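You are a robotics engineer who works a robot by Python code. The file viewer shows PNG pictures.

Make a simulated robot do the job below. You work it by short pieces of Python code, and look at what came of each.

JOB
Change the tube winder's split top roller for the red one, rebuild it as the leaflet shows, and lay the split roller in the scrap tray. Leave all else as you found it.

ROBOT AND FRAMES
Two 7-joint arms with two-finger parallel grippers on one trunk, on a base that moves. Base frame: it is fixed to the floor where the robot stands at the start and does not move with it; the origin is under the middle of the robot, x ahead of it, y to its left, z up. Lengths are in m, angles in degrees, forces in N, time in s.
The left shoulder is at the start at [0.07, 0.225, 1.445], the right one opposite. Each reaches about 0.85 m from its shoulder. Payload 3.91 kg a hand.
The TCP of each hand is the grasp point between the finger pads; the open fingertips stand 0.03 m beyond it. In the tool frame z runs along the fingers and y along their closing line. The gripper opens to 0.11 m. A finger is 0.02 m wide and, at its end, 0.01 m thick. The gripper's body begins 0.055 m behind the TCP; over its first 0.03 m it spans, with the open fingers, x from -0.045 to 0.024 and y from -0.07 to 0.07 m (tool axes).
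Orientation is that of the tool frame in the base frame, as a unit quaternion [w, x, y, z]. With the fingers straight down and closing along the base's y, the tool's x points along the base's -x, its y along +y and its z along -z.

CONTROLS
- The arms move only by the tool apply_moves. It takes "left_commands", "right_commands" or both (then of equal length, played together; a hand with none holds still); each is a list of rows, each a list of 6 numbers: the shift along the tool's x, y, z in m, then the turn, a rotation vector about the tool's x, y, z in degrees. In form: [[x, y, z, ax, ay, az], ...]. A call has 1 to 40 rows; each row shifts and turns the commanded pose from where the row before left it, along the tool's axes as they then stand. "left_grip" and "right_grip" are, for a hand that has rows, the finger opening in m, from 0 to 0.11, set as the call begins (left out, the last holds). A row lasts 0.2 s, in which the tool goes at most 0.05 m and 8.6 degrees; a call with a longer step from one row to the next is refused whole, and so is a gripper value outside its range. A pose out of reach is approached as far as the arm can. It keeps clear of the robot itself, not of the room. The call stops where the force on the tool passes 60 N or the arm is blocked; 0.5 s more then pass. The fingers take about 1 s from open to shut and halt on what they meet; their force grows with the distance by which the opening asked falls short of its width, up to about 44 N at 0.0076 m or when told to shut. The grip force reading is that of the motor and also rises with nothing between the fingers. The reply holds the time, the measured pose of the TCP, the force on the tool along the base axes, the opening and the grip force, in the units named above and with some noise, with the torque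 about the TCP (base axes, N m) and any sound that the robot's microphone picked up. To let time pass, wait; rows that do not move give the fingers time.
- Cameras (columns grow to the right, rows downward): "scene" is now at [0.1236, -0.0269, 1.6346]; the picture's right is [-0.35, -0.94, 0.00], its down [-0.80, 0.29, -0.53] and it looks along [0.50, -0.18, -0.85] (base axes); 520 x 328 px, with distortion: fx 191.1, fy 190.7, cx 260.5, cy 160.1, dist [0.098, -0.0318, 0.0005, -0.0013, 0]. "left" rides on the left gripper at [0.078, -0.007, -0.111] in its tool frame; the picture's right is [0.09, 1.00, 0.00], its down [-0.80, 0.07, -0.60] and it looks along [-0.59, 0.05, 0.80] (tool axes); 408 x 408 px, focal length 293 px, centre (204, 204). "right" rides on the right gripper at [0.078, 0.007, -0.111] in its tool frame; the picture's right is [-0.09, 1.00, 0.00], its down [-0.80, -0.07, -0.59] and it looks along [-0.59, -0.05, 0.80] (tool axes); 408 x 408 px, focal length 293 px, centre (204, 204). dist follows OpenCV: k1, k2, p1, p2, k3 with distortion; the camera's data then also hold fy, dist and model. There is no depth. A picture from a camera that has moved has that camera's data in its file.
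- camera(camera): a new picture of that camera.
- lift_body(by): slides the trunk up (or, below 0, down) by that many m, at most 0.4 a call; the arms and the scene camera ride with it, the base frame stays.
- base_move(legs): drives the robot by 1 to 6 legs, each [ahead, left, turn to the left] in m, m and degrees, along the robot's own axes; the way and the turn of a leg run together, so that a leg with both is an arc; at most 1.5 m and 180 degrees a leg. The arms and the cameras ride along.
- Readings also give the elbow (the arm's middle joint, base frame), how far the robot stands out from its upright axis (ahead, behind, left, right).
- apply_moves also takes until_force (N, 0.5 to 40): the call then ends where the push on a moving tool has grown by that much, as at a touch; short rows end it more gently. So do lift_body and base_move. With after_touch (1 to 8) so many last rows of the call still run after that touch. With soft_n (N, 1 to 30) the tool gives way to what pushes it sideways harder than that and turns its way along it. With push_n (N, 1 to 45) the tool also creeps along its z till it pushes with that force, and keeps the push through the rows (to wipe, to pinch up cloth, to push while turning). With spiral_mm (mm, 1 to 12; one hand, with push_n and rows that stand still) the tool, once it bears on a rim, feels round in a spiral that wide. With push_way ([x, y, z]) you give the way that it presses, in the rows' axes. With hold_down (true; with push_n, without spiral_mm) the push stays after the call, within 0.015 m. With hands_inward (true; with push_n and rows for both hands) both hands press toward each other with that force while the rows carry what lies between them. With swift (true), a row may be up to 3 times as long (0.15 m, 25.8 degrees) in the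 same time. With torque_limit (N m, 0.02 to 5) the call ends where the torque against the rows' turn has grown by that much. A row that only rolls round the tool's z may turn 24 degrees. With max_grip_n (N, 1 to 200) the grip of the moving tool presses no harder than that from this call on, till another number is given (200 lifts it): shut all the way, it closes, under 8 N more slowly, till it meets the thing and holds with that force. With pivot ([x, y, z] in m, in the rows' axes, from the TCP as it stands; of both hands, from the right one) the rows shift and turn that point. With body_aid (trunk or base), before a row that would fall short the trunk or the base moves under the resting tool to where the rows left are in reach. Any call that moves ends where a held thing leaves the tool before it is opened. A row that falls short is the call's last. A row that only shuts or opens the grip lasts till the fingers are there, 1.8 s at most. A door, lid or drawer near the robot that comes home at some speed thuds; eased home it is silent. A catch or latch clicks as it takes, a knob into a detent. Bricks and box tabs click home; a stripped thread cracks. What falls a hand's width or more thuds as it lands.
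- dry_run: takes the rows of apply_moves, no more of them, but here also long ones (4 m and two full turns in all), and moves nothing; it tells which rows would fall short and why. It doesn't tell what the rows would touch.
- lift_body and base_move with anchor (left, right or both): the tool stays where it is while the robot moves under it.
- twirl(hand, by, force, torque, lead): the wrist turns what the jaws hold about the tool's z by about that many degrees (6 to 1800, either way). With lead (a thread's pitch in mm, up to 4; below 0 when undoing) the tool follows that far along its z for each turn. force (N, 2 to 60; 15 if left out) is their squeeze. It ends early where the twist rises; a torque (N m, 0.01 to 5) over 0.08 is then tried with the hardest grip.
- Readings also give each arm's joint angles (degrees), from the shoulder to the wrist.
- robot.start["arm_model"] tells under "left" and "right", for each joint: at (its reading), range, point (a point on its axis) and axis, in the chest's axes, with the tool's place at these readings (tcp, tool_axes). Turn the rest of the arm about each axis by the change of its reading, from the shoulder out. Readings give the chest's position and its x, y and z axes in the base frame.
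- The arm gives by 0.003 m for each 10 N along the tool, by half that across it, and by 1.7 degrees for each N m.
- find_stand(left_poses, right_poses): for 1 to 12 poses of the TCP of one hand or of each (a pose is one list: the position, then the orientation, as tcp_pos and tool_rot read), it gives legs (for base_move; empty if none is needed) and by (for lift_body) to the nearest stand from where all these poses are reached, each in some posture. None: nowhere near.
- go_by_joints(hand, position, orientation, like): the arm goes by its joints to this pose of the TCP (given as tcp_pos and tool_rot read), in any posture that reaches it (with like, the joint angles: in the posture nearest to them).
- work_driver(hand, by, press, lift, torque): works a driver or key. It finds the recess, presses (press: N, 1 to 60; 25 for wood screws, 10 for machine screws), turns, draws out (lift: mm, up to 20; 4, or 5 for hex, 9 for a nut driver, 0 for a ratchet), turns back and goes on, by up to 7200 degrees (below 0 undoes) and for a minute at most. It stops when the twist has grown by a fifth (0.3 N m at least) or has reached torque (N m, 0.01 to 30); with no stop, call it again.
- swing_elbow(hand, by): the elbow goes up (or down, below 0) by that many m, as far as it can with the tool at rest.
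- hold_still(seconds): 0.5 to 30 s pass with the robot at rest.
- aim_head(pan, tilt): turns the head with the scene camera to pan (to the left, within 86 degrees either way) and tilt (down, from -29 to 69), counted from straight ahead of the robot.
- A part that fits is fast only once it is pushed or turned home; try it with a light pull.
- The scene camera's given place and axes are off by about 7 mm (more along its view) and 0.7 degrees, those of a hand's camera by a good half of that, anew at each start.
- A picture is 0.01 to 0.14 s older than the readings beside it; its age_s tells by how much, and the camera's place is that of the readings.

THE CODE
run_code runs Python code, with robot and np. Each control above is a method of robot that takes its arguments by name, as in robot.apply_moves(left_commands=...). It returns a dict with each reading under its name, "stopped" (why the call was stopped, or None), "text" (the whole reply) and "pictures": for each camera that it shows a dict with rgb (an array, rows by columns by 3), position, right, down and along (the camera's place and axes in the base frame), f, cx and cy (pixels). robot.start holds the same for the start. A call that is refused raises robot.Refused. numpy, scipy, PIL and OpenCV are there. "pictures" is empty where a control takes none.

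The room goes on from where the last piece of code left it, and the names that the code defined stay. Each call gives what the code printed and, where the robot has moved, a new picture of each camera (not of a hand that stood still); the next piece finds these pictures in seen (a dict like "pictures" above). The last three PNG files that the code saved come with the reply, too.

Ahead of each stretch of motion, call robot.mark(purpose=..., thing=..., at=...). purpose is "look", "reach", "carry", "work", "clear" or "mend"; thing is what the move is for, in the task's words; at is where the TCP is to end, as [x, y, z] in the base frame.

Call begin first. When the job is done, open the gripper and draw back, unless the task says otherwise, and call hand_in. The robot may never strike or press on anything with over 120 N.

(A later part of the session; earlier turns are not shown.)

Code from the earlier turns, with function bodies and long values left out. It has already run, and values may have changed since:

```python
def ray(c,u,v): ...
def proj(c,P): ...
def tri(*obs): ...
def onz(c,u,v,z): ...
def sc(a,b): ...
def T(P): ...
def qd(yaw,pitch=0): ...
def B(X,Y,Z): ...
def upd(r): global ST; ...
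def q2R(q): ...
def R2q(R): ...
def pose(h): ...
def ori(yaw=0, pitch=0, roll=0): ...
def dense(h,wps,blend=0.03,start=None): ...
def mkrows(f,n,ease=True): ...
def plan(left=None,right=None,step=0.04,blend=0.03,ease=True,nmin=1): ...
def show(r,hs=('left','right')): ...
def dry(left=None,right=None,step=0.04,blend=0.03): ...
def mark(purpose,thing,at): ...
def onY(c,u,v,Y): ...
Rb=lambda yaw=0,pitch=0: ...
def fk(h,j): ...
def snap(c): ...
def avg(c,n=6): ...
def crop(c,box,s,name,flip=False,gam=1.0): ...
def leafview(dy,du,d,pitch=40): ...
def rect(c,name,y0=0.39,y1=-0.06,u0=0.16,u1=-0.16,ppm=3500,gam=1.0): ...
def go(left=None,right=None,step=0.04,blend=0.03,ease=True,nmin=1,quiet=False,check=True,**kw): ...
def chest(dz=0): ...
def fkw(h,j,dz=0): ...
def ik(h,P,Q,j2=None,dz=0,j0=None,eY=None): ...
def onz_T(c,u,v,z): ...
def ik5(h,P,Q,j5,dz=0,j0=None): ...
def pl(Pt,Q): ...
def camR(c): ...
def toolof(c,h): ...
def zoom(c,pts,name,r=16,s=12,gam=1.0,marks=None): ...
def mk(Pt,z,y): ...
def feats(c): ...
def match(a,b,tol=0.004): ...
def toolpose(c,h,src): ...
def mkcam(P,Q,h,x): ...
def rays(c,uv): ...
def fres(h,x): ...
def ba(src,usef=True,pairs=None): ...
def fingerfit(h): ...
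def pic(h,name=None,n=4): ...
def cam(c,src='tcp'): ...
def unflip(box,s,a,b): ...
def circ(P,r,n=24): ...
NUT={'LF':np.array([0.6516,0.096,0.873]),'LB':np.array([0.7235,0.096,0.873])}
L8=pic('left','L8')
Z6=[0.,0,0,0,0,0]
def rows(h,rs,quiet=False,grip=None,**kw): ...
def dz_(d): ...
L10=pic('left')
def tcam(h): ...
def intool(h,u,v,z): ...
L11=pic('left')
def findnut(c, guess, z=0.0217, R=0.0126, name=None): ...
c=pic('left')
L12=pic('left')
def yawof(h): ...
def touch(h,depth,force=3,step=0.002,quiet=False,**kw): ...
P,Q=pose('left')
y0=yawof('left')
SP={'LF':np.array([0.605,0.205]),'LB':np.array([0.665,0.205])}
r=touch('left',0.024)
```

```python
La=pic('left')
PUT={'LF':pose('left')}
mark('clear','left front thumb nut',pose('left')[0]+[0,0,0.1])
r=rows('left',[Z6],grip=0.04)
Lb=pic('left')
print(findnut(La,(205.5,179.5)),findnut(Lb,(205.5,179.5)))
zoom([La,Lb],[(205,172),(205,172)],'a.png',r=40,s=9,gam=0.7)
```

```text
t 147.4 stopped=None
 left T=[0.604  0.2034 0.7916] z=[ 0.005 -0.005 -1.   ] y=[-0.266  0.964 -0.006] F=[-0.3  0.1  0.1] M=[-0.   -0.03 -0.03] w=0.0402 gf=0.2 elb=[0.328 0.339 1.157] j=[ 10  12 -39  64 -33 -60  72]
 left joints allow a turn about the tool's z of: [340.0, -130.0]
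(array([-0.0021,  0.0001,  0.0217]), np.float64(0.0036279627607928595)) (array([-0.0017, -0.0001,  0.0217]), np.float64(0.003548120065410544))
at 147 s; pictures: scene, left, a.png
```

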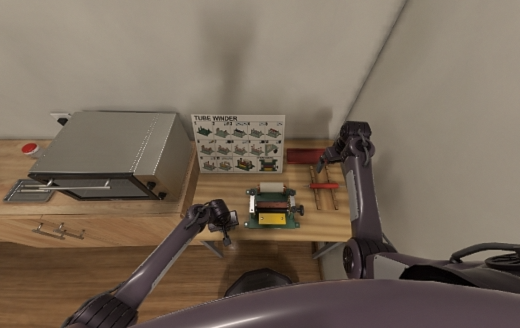

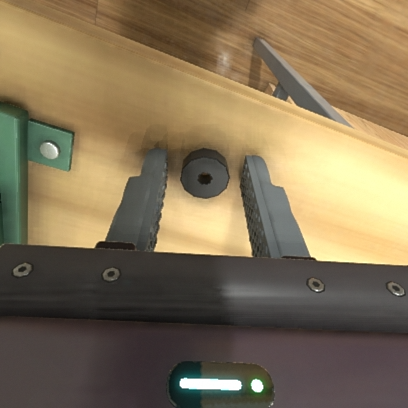

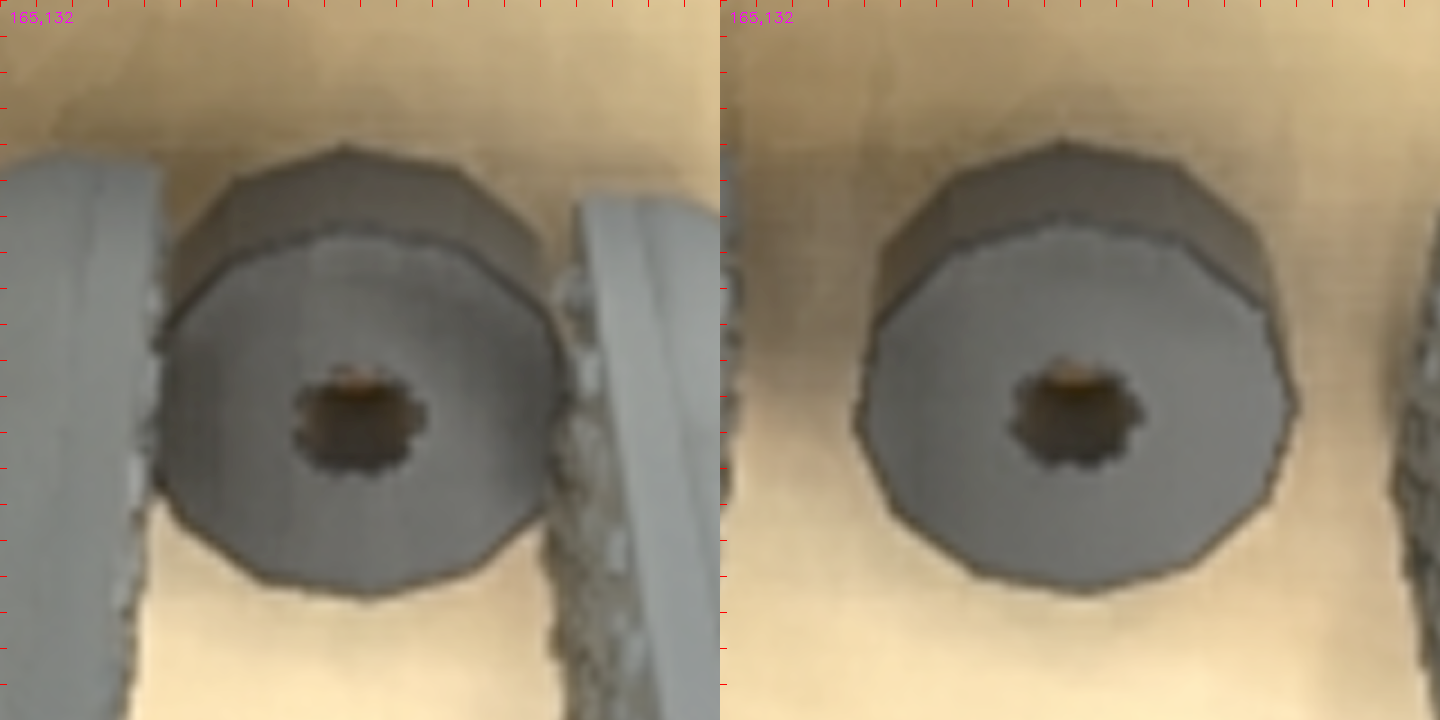

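```python
P,Q=pose('left')
G=B(*(NUT['LB']+[0,0,0.045]))
mark('reach','left back thumb nut',G-[0,0,0.023])
go(left=[(P+[0,0,0.04],Q),(B(0.65,0.18,0.935),ori(15)),(G+[0,0,0.018],ori(15)),(G,ori(15))])
c=pic('left','L13');L13=c
def nut_meas(c,Pt,name='a.png'):
    P,Q=c['tool'];pt=Q.inv().apply(B(*Pt)-P);uv=proj(tcam(c['h']),pt)[0]
    C,rr=findnut(c,uv,pt[2]);uv=proj(tcam(c['h']),C)[0];C,rr=findnut(c,uv,pt[2],name=name)
    return T(P+Q.apply(C)),C,rr
print(nut_meas(c,NUT['LB']))
```

```text
t 150.0 stopped=None
 left T=[0.7244 0.096  0.9181] z=[-0.003  0.003 -1.   ] y=[-0.256  0.967  0.004] F=[1.  0.6 0.8] M=[ 0.03 -0.01  0.  ] w=0.0402 gf=0.0 elb=[0.421 0.253 1.184] j=[ 25  -8 -32  56 -38 -79  74]
 left joints allow a turn about the tool's z of: [350.0, -10.0]
(array([0.7252, 0.0974, 0.873 ]), array([-0.0011,  0.001 ,  0.0451]), np.float64(0.003759806118062758))
at 150 s; pictures: scene, left, a.png
```

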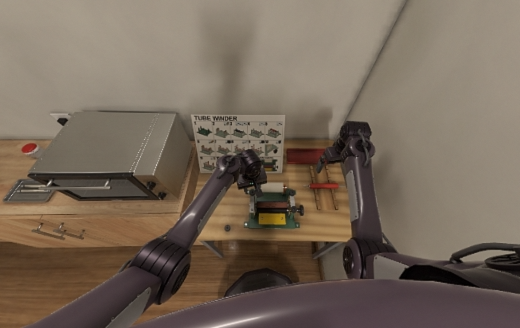

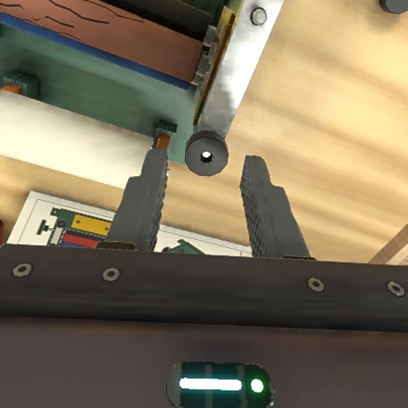

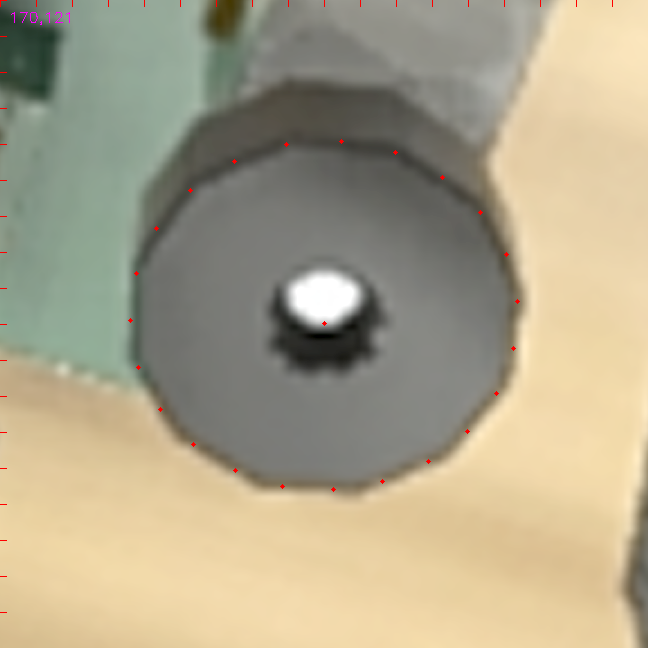

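```python
P,Q=pose('left')
G=P+Q.apply([-0.0008,0.0008,0.0232])
mark('reach','left back thumb nut',G)
go(left=[(G,ori(15))],step=0.012,left_grip=0.036)
c=pic('left');print(nut_meas(c,NUT['LB']))
mark('work','left back thumb nut',G+[0,0,0.008])
r=upd(robot.twirl(hand='left',by=-1800,force=20,torque=0.6,lead=-1.0));show(r,['left'])
c=pic('left');print(findnut(c,(205.5,177),name='a.png'))
```

```text
t 150.9 stopped=None
 left T=[0.7254 0.0965 0.8949] z=[ 0.004 -0.001 -1.   ] y=[-0.254  0.967 -0.002] F=[-0.2 -0.5  0.3] M=[ 0.04 -0.01  0.01] w=0.0358 gf=0.0 elb=[0.43  0.259 1.191] j=[ 28  -7 -35  50 -37 -73  75]
 left joints allow a turn about the tool's z of: [350.0, -20.0]
(array([0.7253, 0.0971, 0.873 ]), array([0.    , 0.0006, 0.0219]), np.float64(0.003885542163160399))
t 224.2 stopped=None
 left T=[0.7217 0.0964 0.8951] z=[-0.015  0.011 -1.   ] y=[-0.277  0.961  0.015] F=[-0.4 -0.5  0.7] M=[-0.03 -0.01  0.01] w=0.0384 gf=0.0 elb=[0.437 0.257 1.194] j=[ 29  -8 -36  49 -42 -74  81]
 fingers rolled: -900.0 | strokes: 6
(array([-0.0025,  0.0006,  0.0217]), np.float64(0.0032757024076151336))
at 224 s; pictures: scene, left, a.png
```

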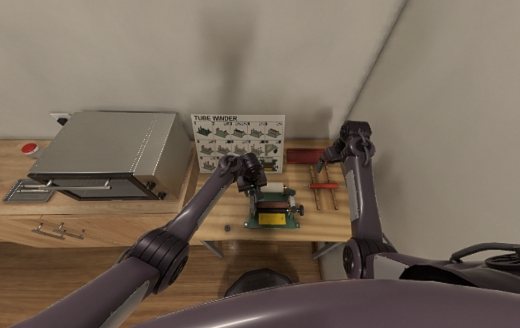

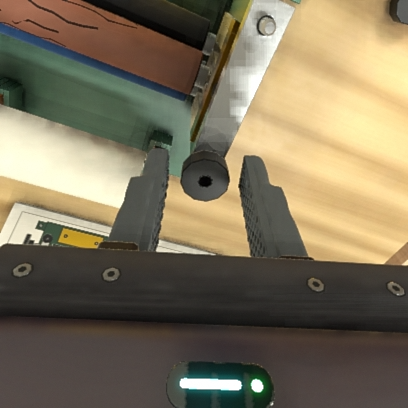

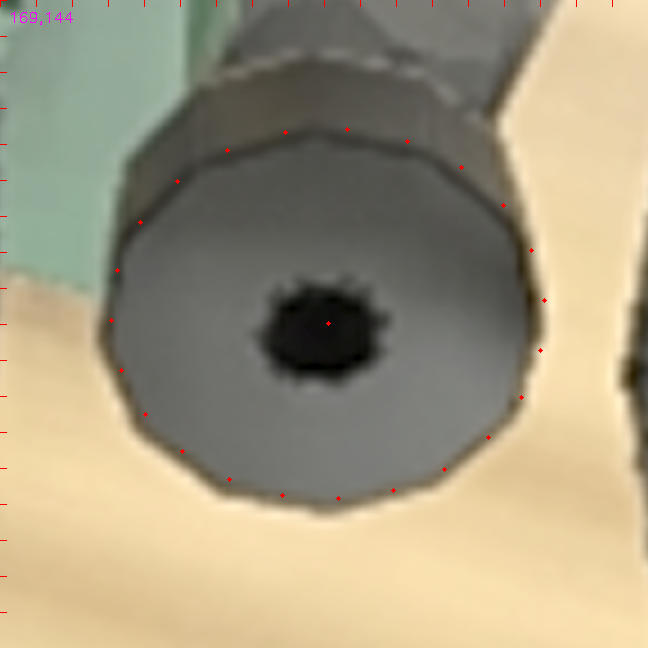

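```python
P,Q=pose('left')
C,_=findnut(c,(204.7,181),0.8951-0.8755);print(C)
G=P+Q.apply([C[0],C[1],-0.002])
go(left=[(G,ori(15))],nmin=2)
r=upd(robot.twirl(hand='left',by=-1200,force=20,torque=0.6,lead=-1.0));show(r,['left'])
c=pic('left');print(findnut(c,(205.5,177),name='a.png'))
```

```text
[-0.0018  0.0002  0.0196]
t 225.0 stopped=None
 left T=[0.7238 0.0953 0.899 ] z=[ 0.002  0.    -1.   ] y=[-0.26   0.966 -0.   ] F=[-0.5 -0.3  0.1] M=[-0.02  0.02 -0.01] w=0.0384 gf=0.1 elb=[0.433 0.263 1.19 ] j=[ 29  -7 -36  50 -42 -73  81]
 left joints allow a turn about the tool's z of: [350.0, -30.0]
t 282.8 stopped=it has come off its thread and is still held
 left T=[0.7226 0.0965 0.9053] z=[-0.005  0.003 -1.   ] y=[-0.442  0.897  0.005] F=[-0.7  0.7 -0.4] M=[-0.02  0.02  0.  ] w=0.0234 gf=21.4 elb=[0.448 0.265 1.2  ] j=[ 32  -6 -39  48 -51 -71 102]
 fingers rolled: -730.0 | strokes: 5 | stopped: it has come off its thread and is still held
(array([-0.001 ,  0.0001,  0.0217]), np.float64(0.00366506169074355))
at 283 s; pictures: scene, left, a.png
```

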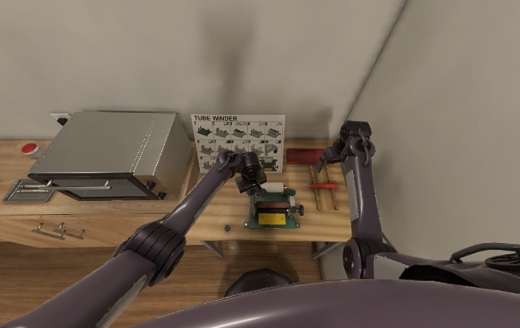

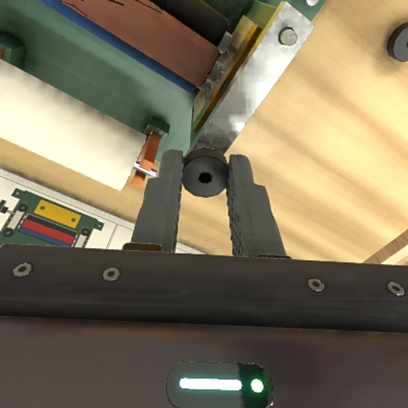

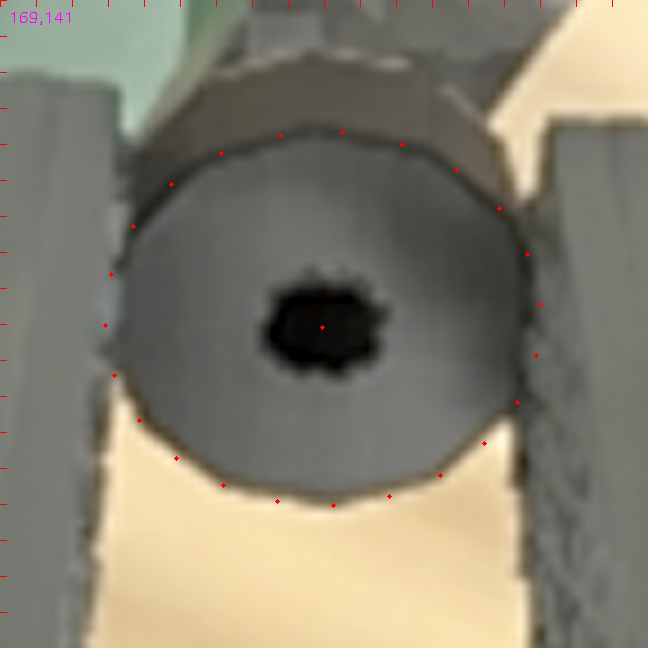

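```python
P,Q=pose('left');y0=yawof('left')
mark('carry','left back thumb nut',B(*SP['LB'],0.793))
go(left=[(P+[0,0,0.02],ori(y0-1)),(B(0.675,0.195,0.915),ori(18)),(B(*SP['LB'],0.84),ori(15)),(B(*SP['LB'],0.80),ori(15))],step=0.04)
r=touch('left',0.016,step=0.0015)
assert r['stopped']
PUT['LB']=pose('left')
mark('clear','left back thumb nut',pose('left')[0]+[0,0,0.05])
r=rows('left',[Z6],grip=0.04,quiet=True)
c=pic('left');print(findnut(c,(205.5,177)))
P,Q=pose('left')
G=B(0.6885,0.0965,0.925)
mark('reach','left strap',G-[0,0,0.035])
go(left=[(P+[0,0,0.04],Q),(B(0.675,0.18,0.935),ori(6)),(G+[0,0,0.012],ori(0)),(G,ori(0))])
L14=pic('left','L14');crop(L14,(110,60,300,250),7,'a.png',flip=True,gam=1.2)
```

```text
t 285.0 stopped=None
 left T=[0.6655 0.2037 0.8014] z=[-0.     0.002 -1.   ] y=[-0.262  0.965  0.002] F=[ 0.  -0.6 -0.3] M=[-0.01 -0.04  0.  ] w=0.0231 gf=42.9 elb=[0.403 0.331 1.18 ] j=[ 25   8 -46  49 -42 -54  82]
 left joints allow a turn about the tool's z of: [330.0, -140.0]
t 287.0 stopped=stopped in row 8 (left hand): the force on the tool changed by as much as was asked; the commanded pose now lies on the row's line, as far along as the tool got
 left T=[0.6655 0.2039 0.7928] z=[-0.002  0.002 -1.   ] y=[-0.264  0.964  0.002] F=[ 0.8  0.2 -0.7] M=[ 0.02  0.   -0.01] w=0.0231 gf=43.3 elb=[0.405 0.327 1.178] j=[ 25   8 -47  47 -40 -52  81]
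 left joints allow a turn about the tool's z of: [330.0, -130.0] | stopped in row 8 (left hand): the force on the tool changed by as much as was asked; the commanded pose now lies on the row's line, as far along as the tool got
(array([-0.0009,  0.0001,  0.0217]), np.float64(0.003489775959197357))
t 290.1 stopped=None
 left T=[0.6874 0.0971 0.9244] z=[ 0.002  0.    -1.   ] y=[0.003 1.    0.   ] F=[ 0.5 -0.9 -1.2] M=[-0.01 -0.04  0.02] w=0.0400 gf=0.1 elb=[0.414 0.275 1.182] j=[ 25  -4 -36  62 -62 -77  85]
 left joints allow a turn about the tool's z of: [340.0, -130.0]
at 290 s; pictures: scene, left, a.png
```

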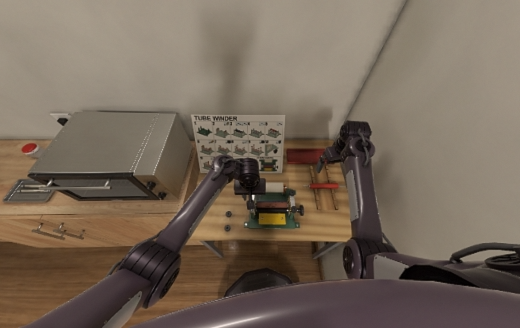

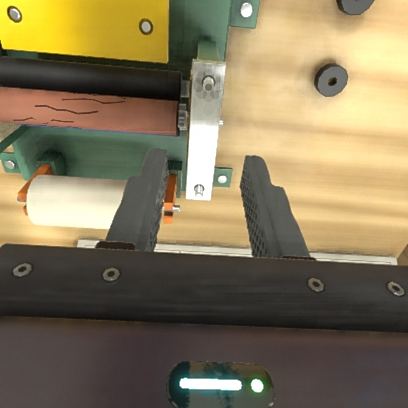

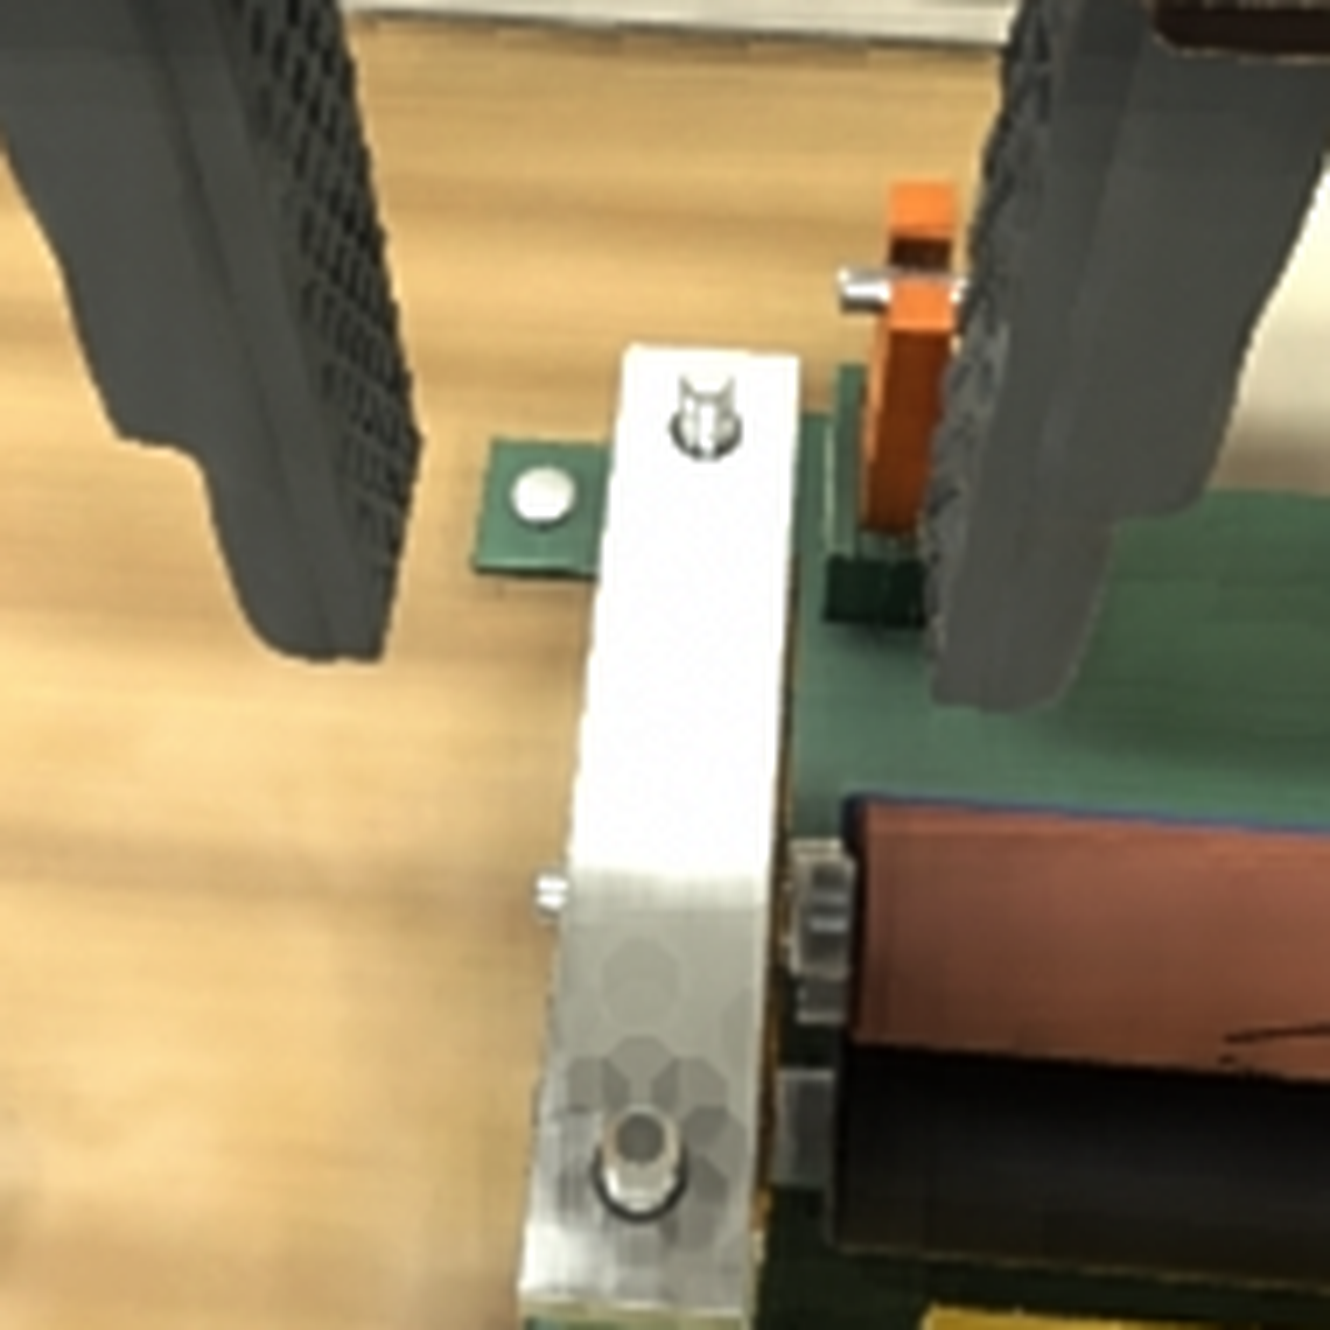

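```python
def vdrop(h,top,bot,z):
    A=intool(h,*top,z);o,d=ray(tcam(h),*bot);t=(A[0]-o[0])/d[0];return (o+t*d)[2]-z,A
print('nut h',vdrop('left',(165+348/9,132+222/9),(165+346/9,132+141/9),0.0205))
b=(140,120,270,230)
print('strap h',vdrop('left',unflip(b,7,432,597),unflip(b,7,435,642),0.8967-0.863))
b=(110,60,300,250);c=cam(L14)
for z in (0.863,):
    pts=[onz_T(c,*unflip(b,7,*a),z) for a in [(627,345),(800,355),(522,1290),(752,1305),(706,428),(640,1172)]]
    print(np.array(pts))
zoom([L13,L12,L11],[(215,60),(185,95),(180,150)],'a.png',r=60,s=6,gam=0.7)
```

```text
nut h (np.float64(0.010045704474717563), array([ 0.0115, -0.0015,  0.0205]))
strap h (np.float64(0.008186510130662142), array([0.0122, 0.0007, 0.0337]))
[[0.7314 0.1047 0.863 ]
 [0.7315 0.087  0.863 ]
 [0.6418 0.1045 0.863 ]
 [0.6421 0.0868 0.863 ]
 [0.7219 0.0959 0.863 ]
 [0.6511 0.0962 0.863 ]]
at 290 s; pictures: a.png
```

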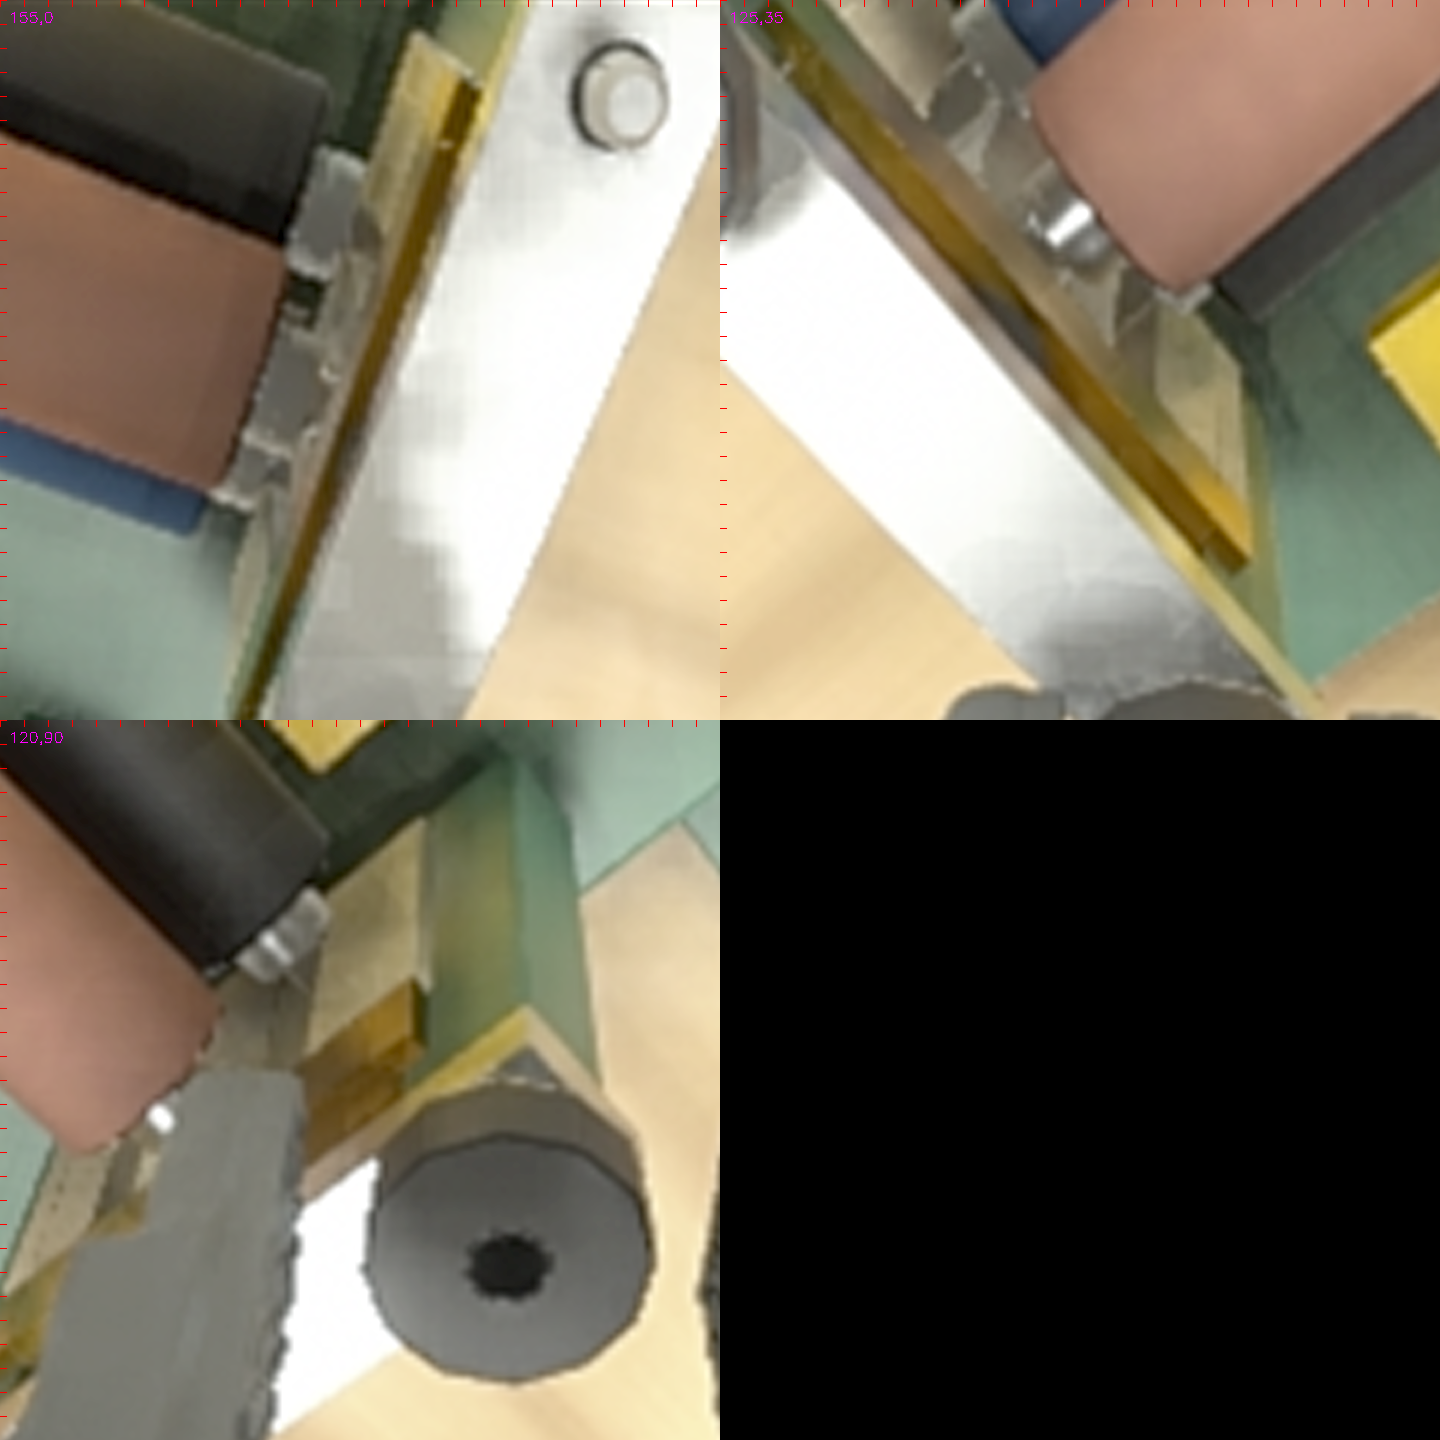

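```python
G=B(0.6867,0.0958,0.8862)
go(left=[(G,ori(0))],step=0.016,left_grip=0.034)
L15=pic('left','L15')
r=rows('left',[Z6,Z6],grip=0.0)
L16=pic('left','L16');TAKE={'Lstrap':pose('left')}
zoom([L15,L16],[(205,150),(205,150)],'a.png',r=98,s=4,gam=1.0)
```

```text
t 291.6 stopped=None
 left T=[0.6866 0.0954 0.8861] z=[-0.     0.002 -1.   ] y=[0.003 1.    0.002] F=[-0.1 -0.   0.8] M=[-0.01  0.01 -0.01] w=0.0339 gf=0.0 elb=[0.423 0.278 1.182] j=[ 27  -2 -43  55 -53 -69  81]
 left joints allow a turn about the tool's z of: [330.0, -100.0]
t 292.8 stopped=None
 left T=[0.6867 0.0956 0.8862] z=[ 0.008  0.001 -1.   ] y=[0.003 1.    0.001] F=[-0.2 -0.1 -0.2] M=[ 0.   -0.01  0.01] w=0.0168 gf=44.2 elb=[0.424 0.281 1.184] j=[ 27  -2 -44  56 -52 -69  81]
 left joints allow a turn about the tool's z of: [330.0, -100.0]
at 293 s; pictures: scene, left, a.png
```

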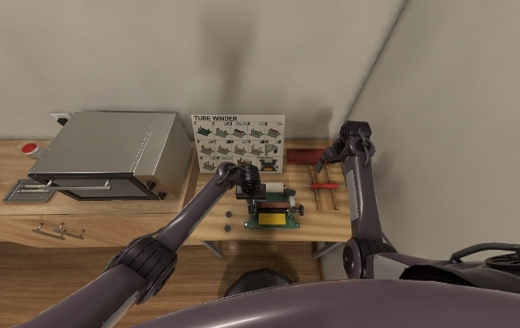

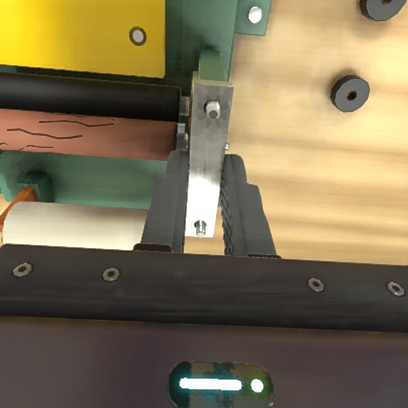

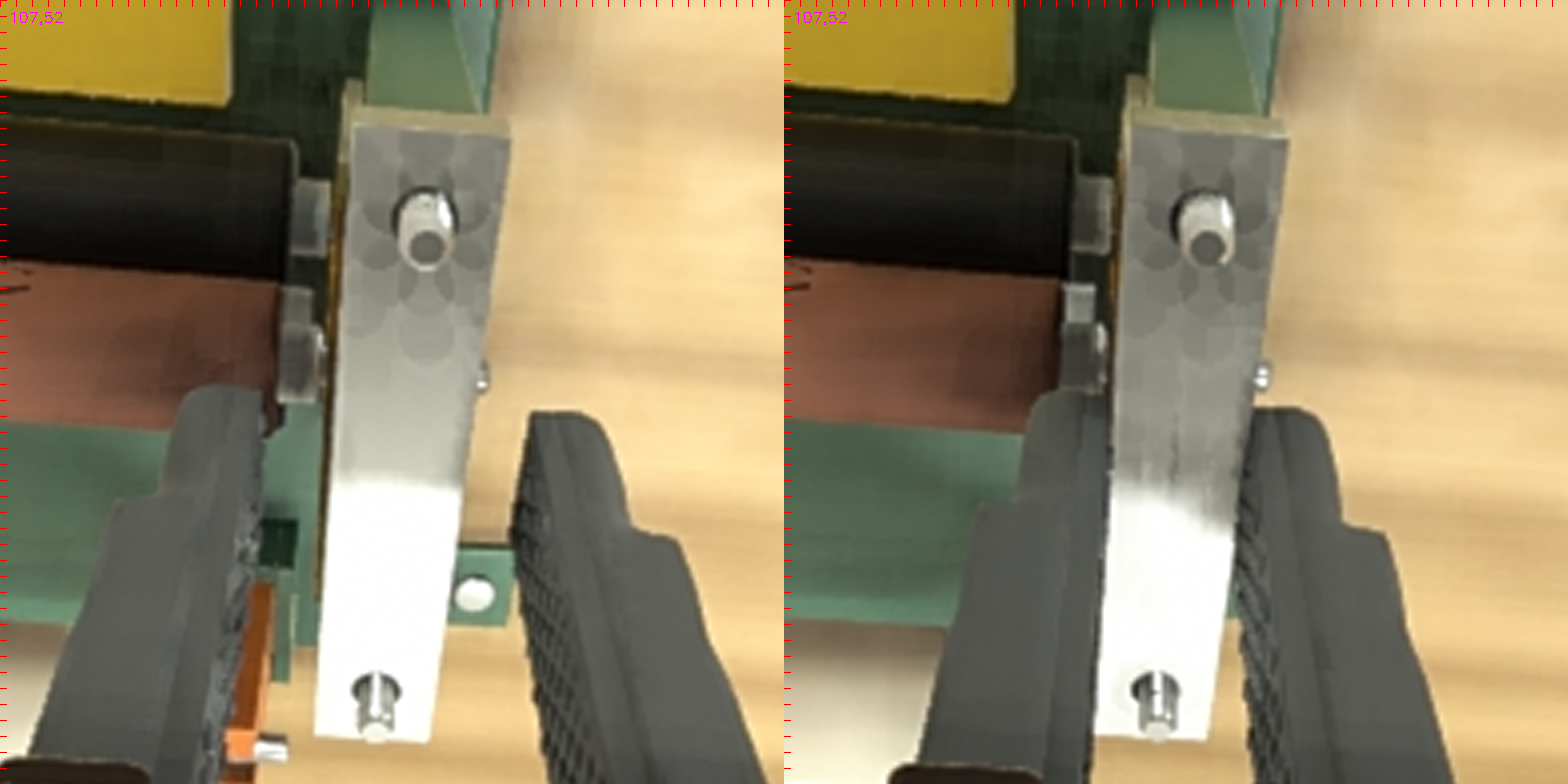

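```python
SP['Lstrap']=np.array([0.635,0.262])
mark('carry','left strap',B(*SP['Lstrap'],0.793))
r=rows('left',[dz_(-0.003)]*2+[dz_(-0.004)]*4,until_force=10)
L17=pic('left','L17')
zoom([L16,L17],[(205,150),(205,150)],'a.png',r=98,s=4,gam=1.0)
```

```text
t 294.5 stopped=None
 left T=[0.6852 0.0955 0.9087] z=[ 0.008  0.001 -1.   ] y=[0.003 1.    0.001] F=[ 0.8  0.3 -1. ] M=[ 0.02  0.01 -0.02] w=0.0168 gf=44.5 elb=[0.415 0.282 1.183] j=[ 25  -2 -40  60 -57 -74  83]
 left joints allow a turn about the tool's z of: [340.0, -120.0]
at 295 s; pictures: scene, left, a.png
```

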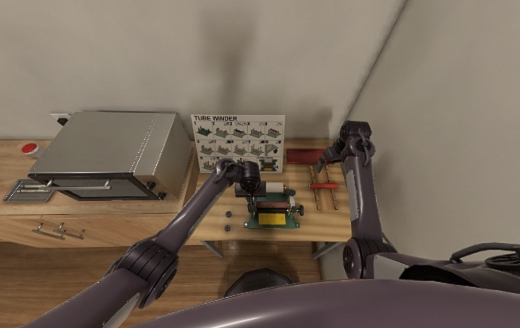

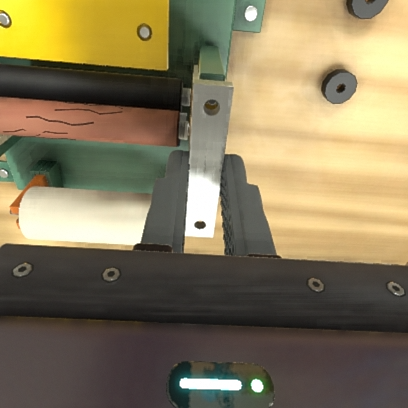

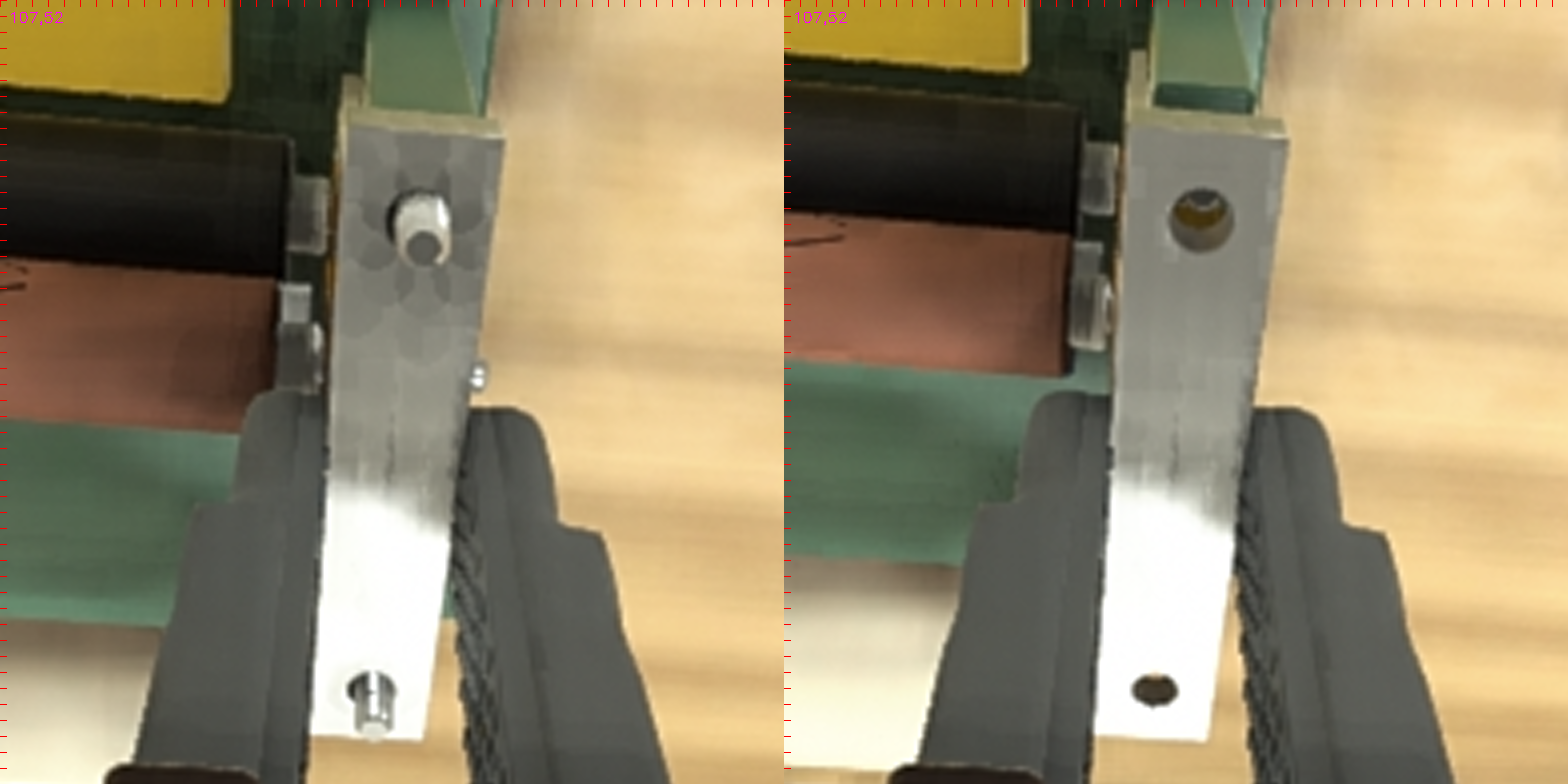

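```python
P,Q=pose('left')
go(left=[(B(0.68,0.11,0.918),ori(0)),(B(0.66,0.19,0.90),ori(0))])
L18=pic('left','L18')
go(left=[(B(*SP['Lstrap'],0.85),ori(0)),(B(*SP['Lstrap'],0.801),ori(0))])
r=touch('left',0.016,step=0.0015)
assert r['stopped']
PUT['Lstrap']=pose('left')
L19=pic('left','L19')
crop(L18,(0,50,150,240),7,'a.png',flip=True,gam=0.8)
```

```text
t 296.0 stopped=None
 left T=[0.6606 0.1904 0.9024] z=[-0.004  0.004 -1.   ] y=[0.003 1.    0.004] F=[ 0.5 -0.2 -0.2] M=[0.02 0.01 0.01] w=0.0168 gf=44.0 elb=[0.378 0.331 1.166] j=[ 20   8 -32  70 -68 -72  84]
 left joints allow a turn about the tool's z of: [330.0, -190.0]
t 297.6 stopped=None
 left T=[0.6336 0.2611 0.7996] z=[ 0.001 -0.006 -1.   ] y=[-0.007  1.    -0.006] F=[-0.4  0.7 -0.5] M=[-0.01 -0.02  0.  ] w=0.0168 gf=44.8 elb=[0.364 0.371 1.173] j=[ 19  17 -42  58 -45 -52  67]
 left joints allow a turn about the tool's z of: [320.0, -170.0]
t 299.5 stopped=stopped in row 7 (left hand): the force on the tool changed by as much as was asked; the commanded pose now lies on the row's line, as far along as the tool got
 left T=[0.6348 0.2607 0.7911] z=[ 0.001 -0.006 -1.   ] y=[-0.007  1.    -0.006] F=[0.3 0.1 0.2] M=[-0.01 -0.03  0.01] w=0.0168 gf=44.2 elb=[0.366 0.369 1.175] j=[ 20  17 -43  56 -43 -51  66]
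 left joints allow a turn about the tool's z of: [320.0, -170.0] | stopped in row 7 (left hand): the force on the tool changed by as much as was asked; the commanded pose now lies on the row's line, as far along as the tool got
at 300 s; pictures: scene, left, a.png
```

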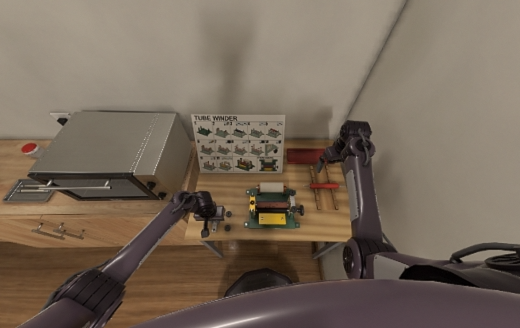

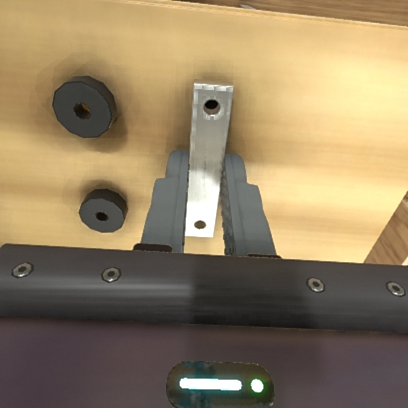

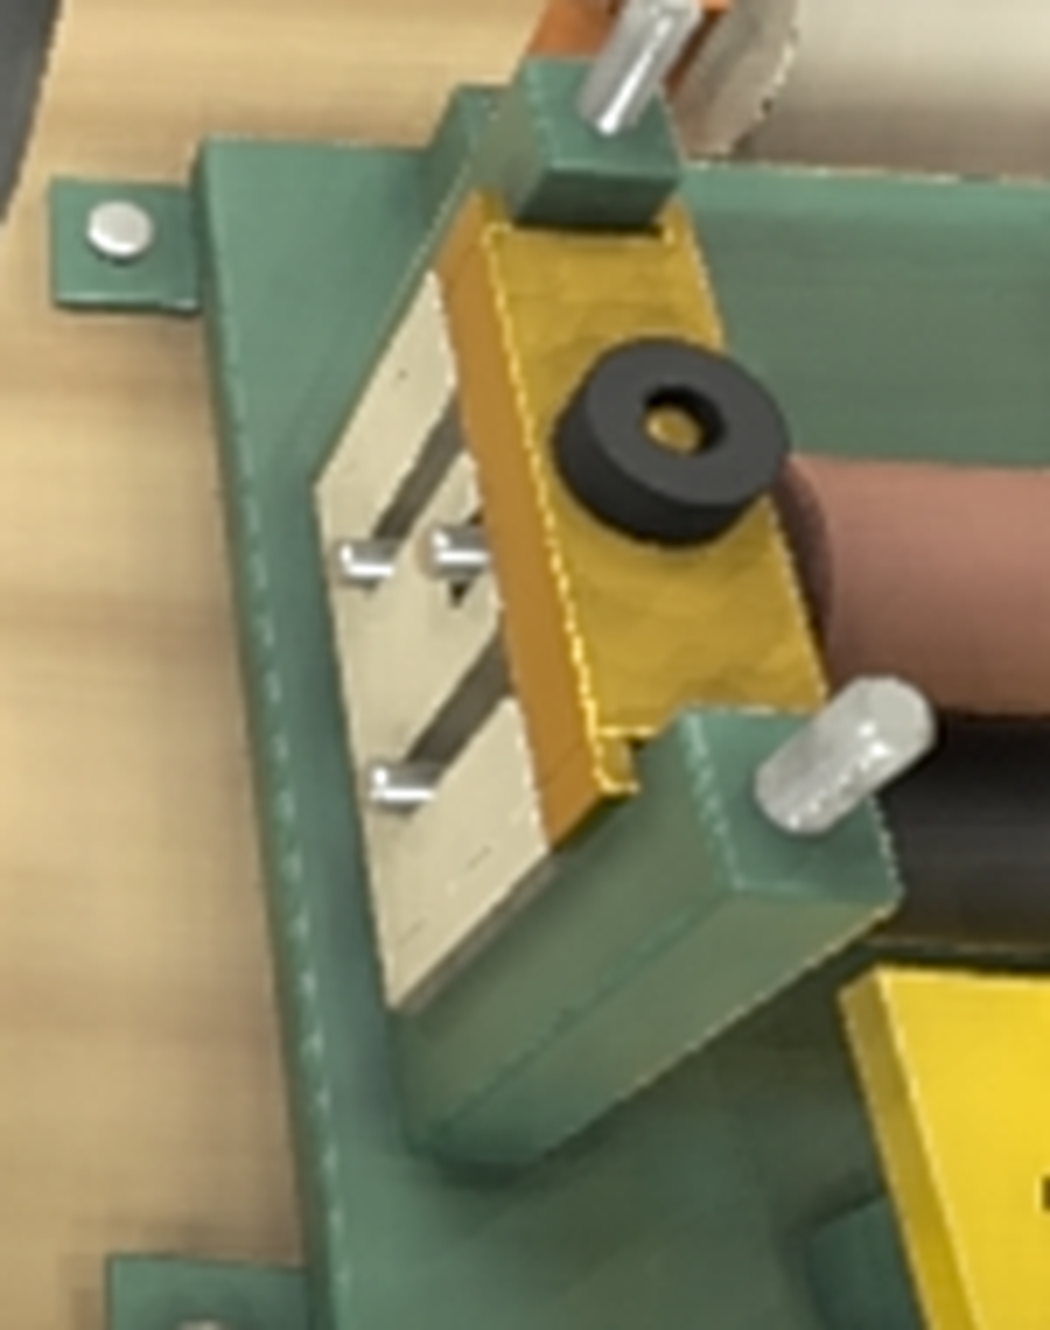

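```python
mark('clear','left strap',pose('left')[0]+[0,0,0.05])
r=rows('left',[Z6],grip=0.036,quiet=True)
L20=pic('left','L20')
P,Q=pose('left')
G=B(0.6867,0.0958,0.912)
mark('reach','left pressure pad with buffer',G-[0,0,0.045])
go(left=[(P+[0,0,0.04],Q),(B(0.672,0.18,0.93),ori(0)),(G+[0,0,0.012],ori(0)),(G,ori(0))])
L21=pic('left','L21');crop(L21,(130,50,280,230),7,'a.png',flip=True,gam=1.0)
zoom([L19,L20],[(205,150),(205,150)],'b.png',r=98,s=4,gam=1.0)
```

```text
t 302.6 stopped=None
 left T=[0.6868 0.0941 0.9119] z=[-0.     0.004 -1.   ] y=[0.001 1.    0.004] F=[ 0.7 -0.6 -0.3] M=[ 0.01  0.02 -0.03] w=0.0359 gf=0.0 elb=[0.419 0.277 1.179] j=[ 26  -3 -39  59 -58 -74  84]
 left joints allow a turn about the tool's z of: [340.0, -110.0]
at 303 s; pictures: scene, left, a.png, b.png
```

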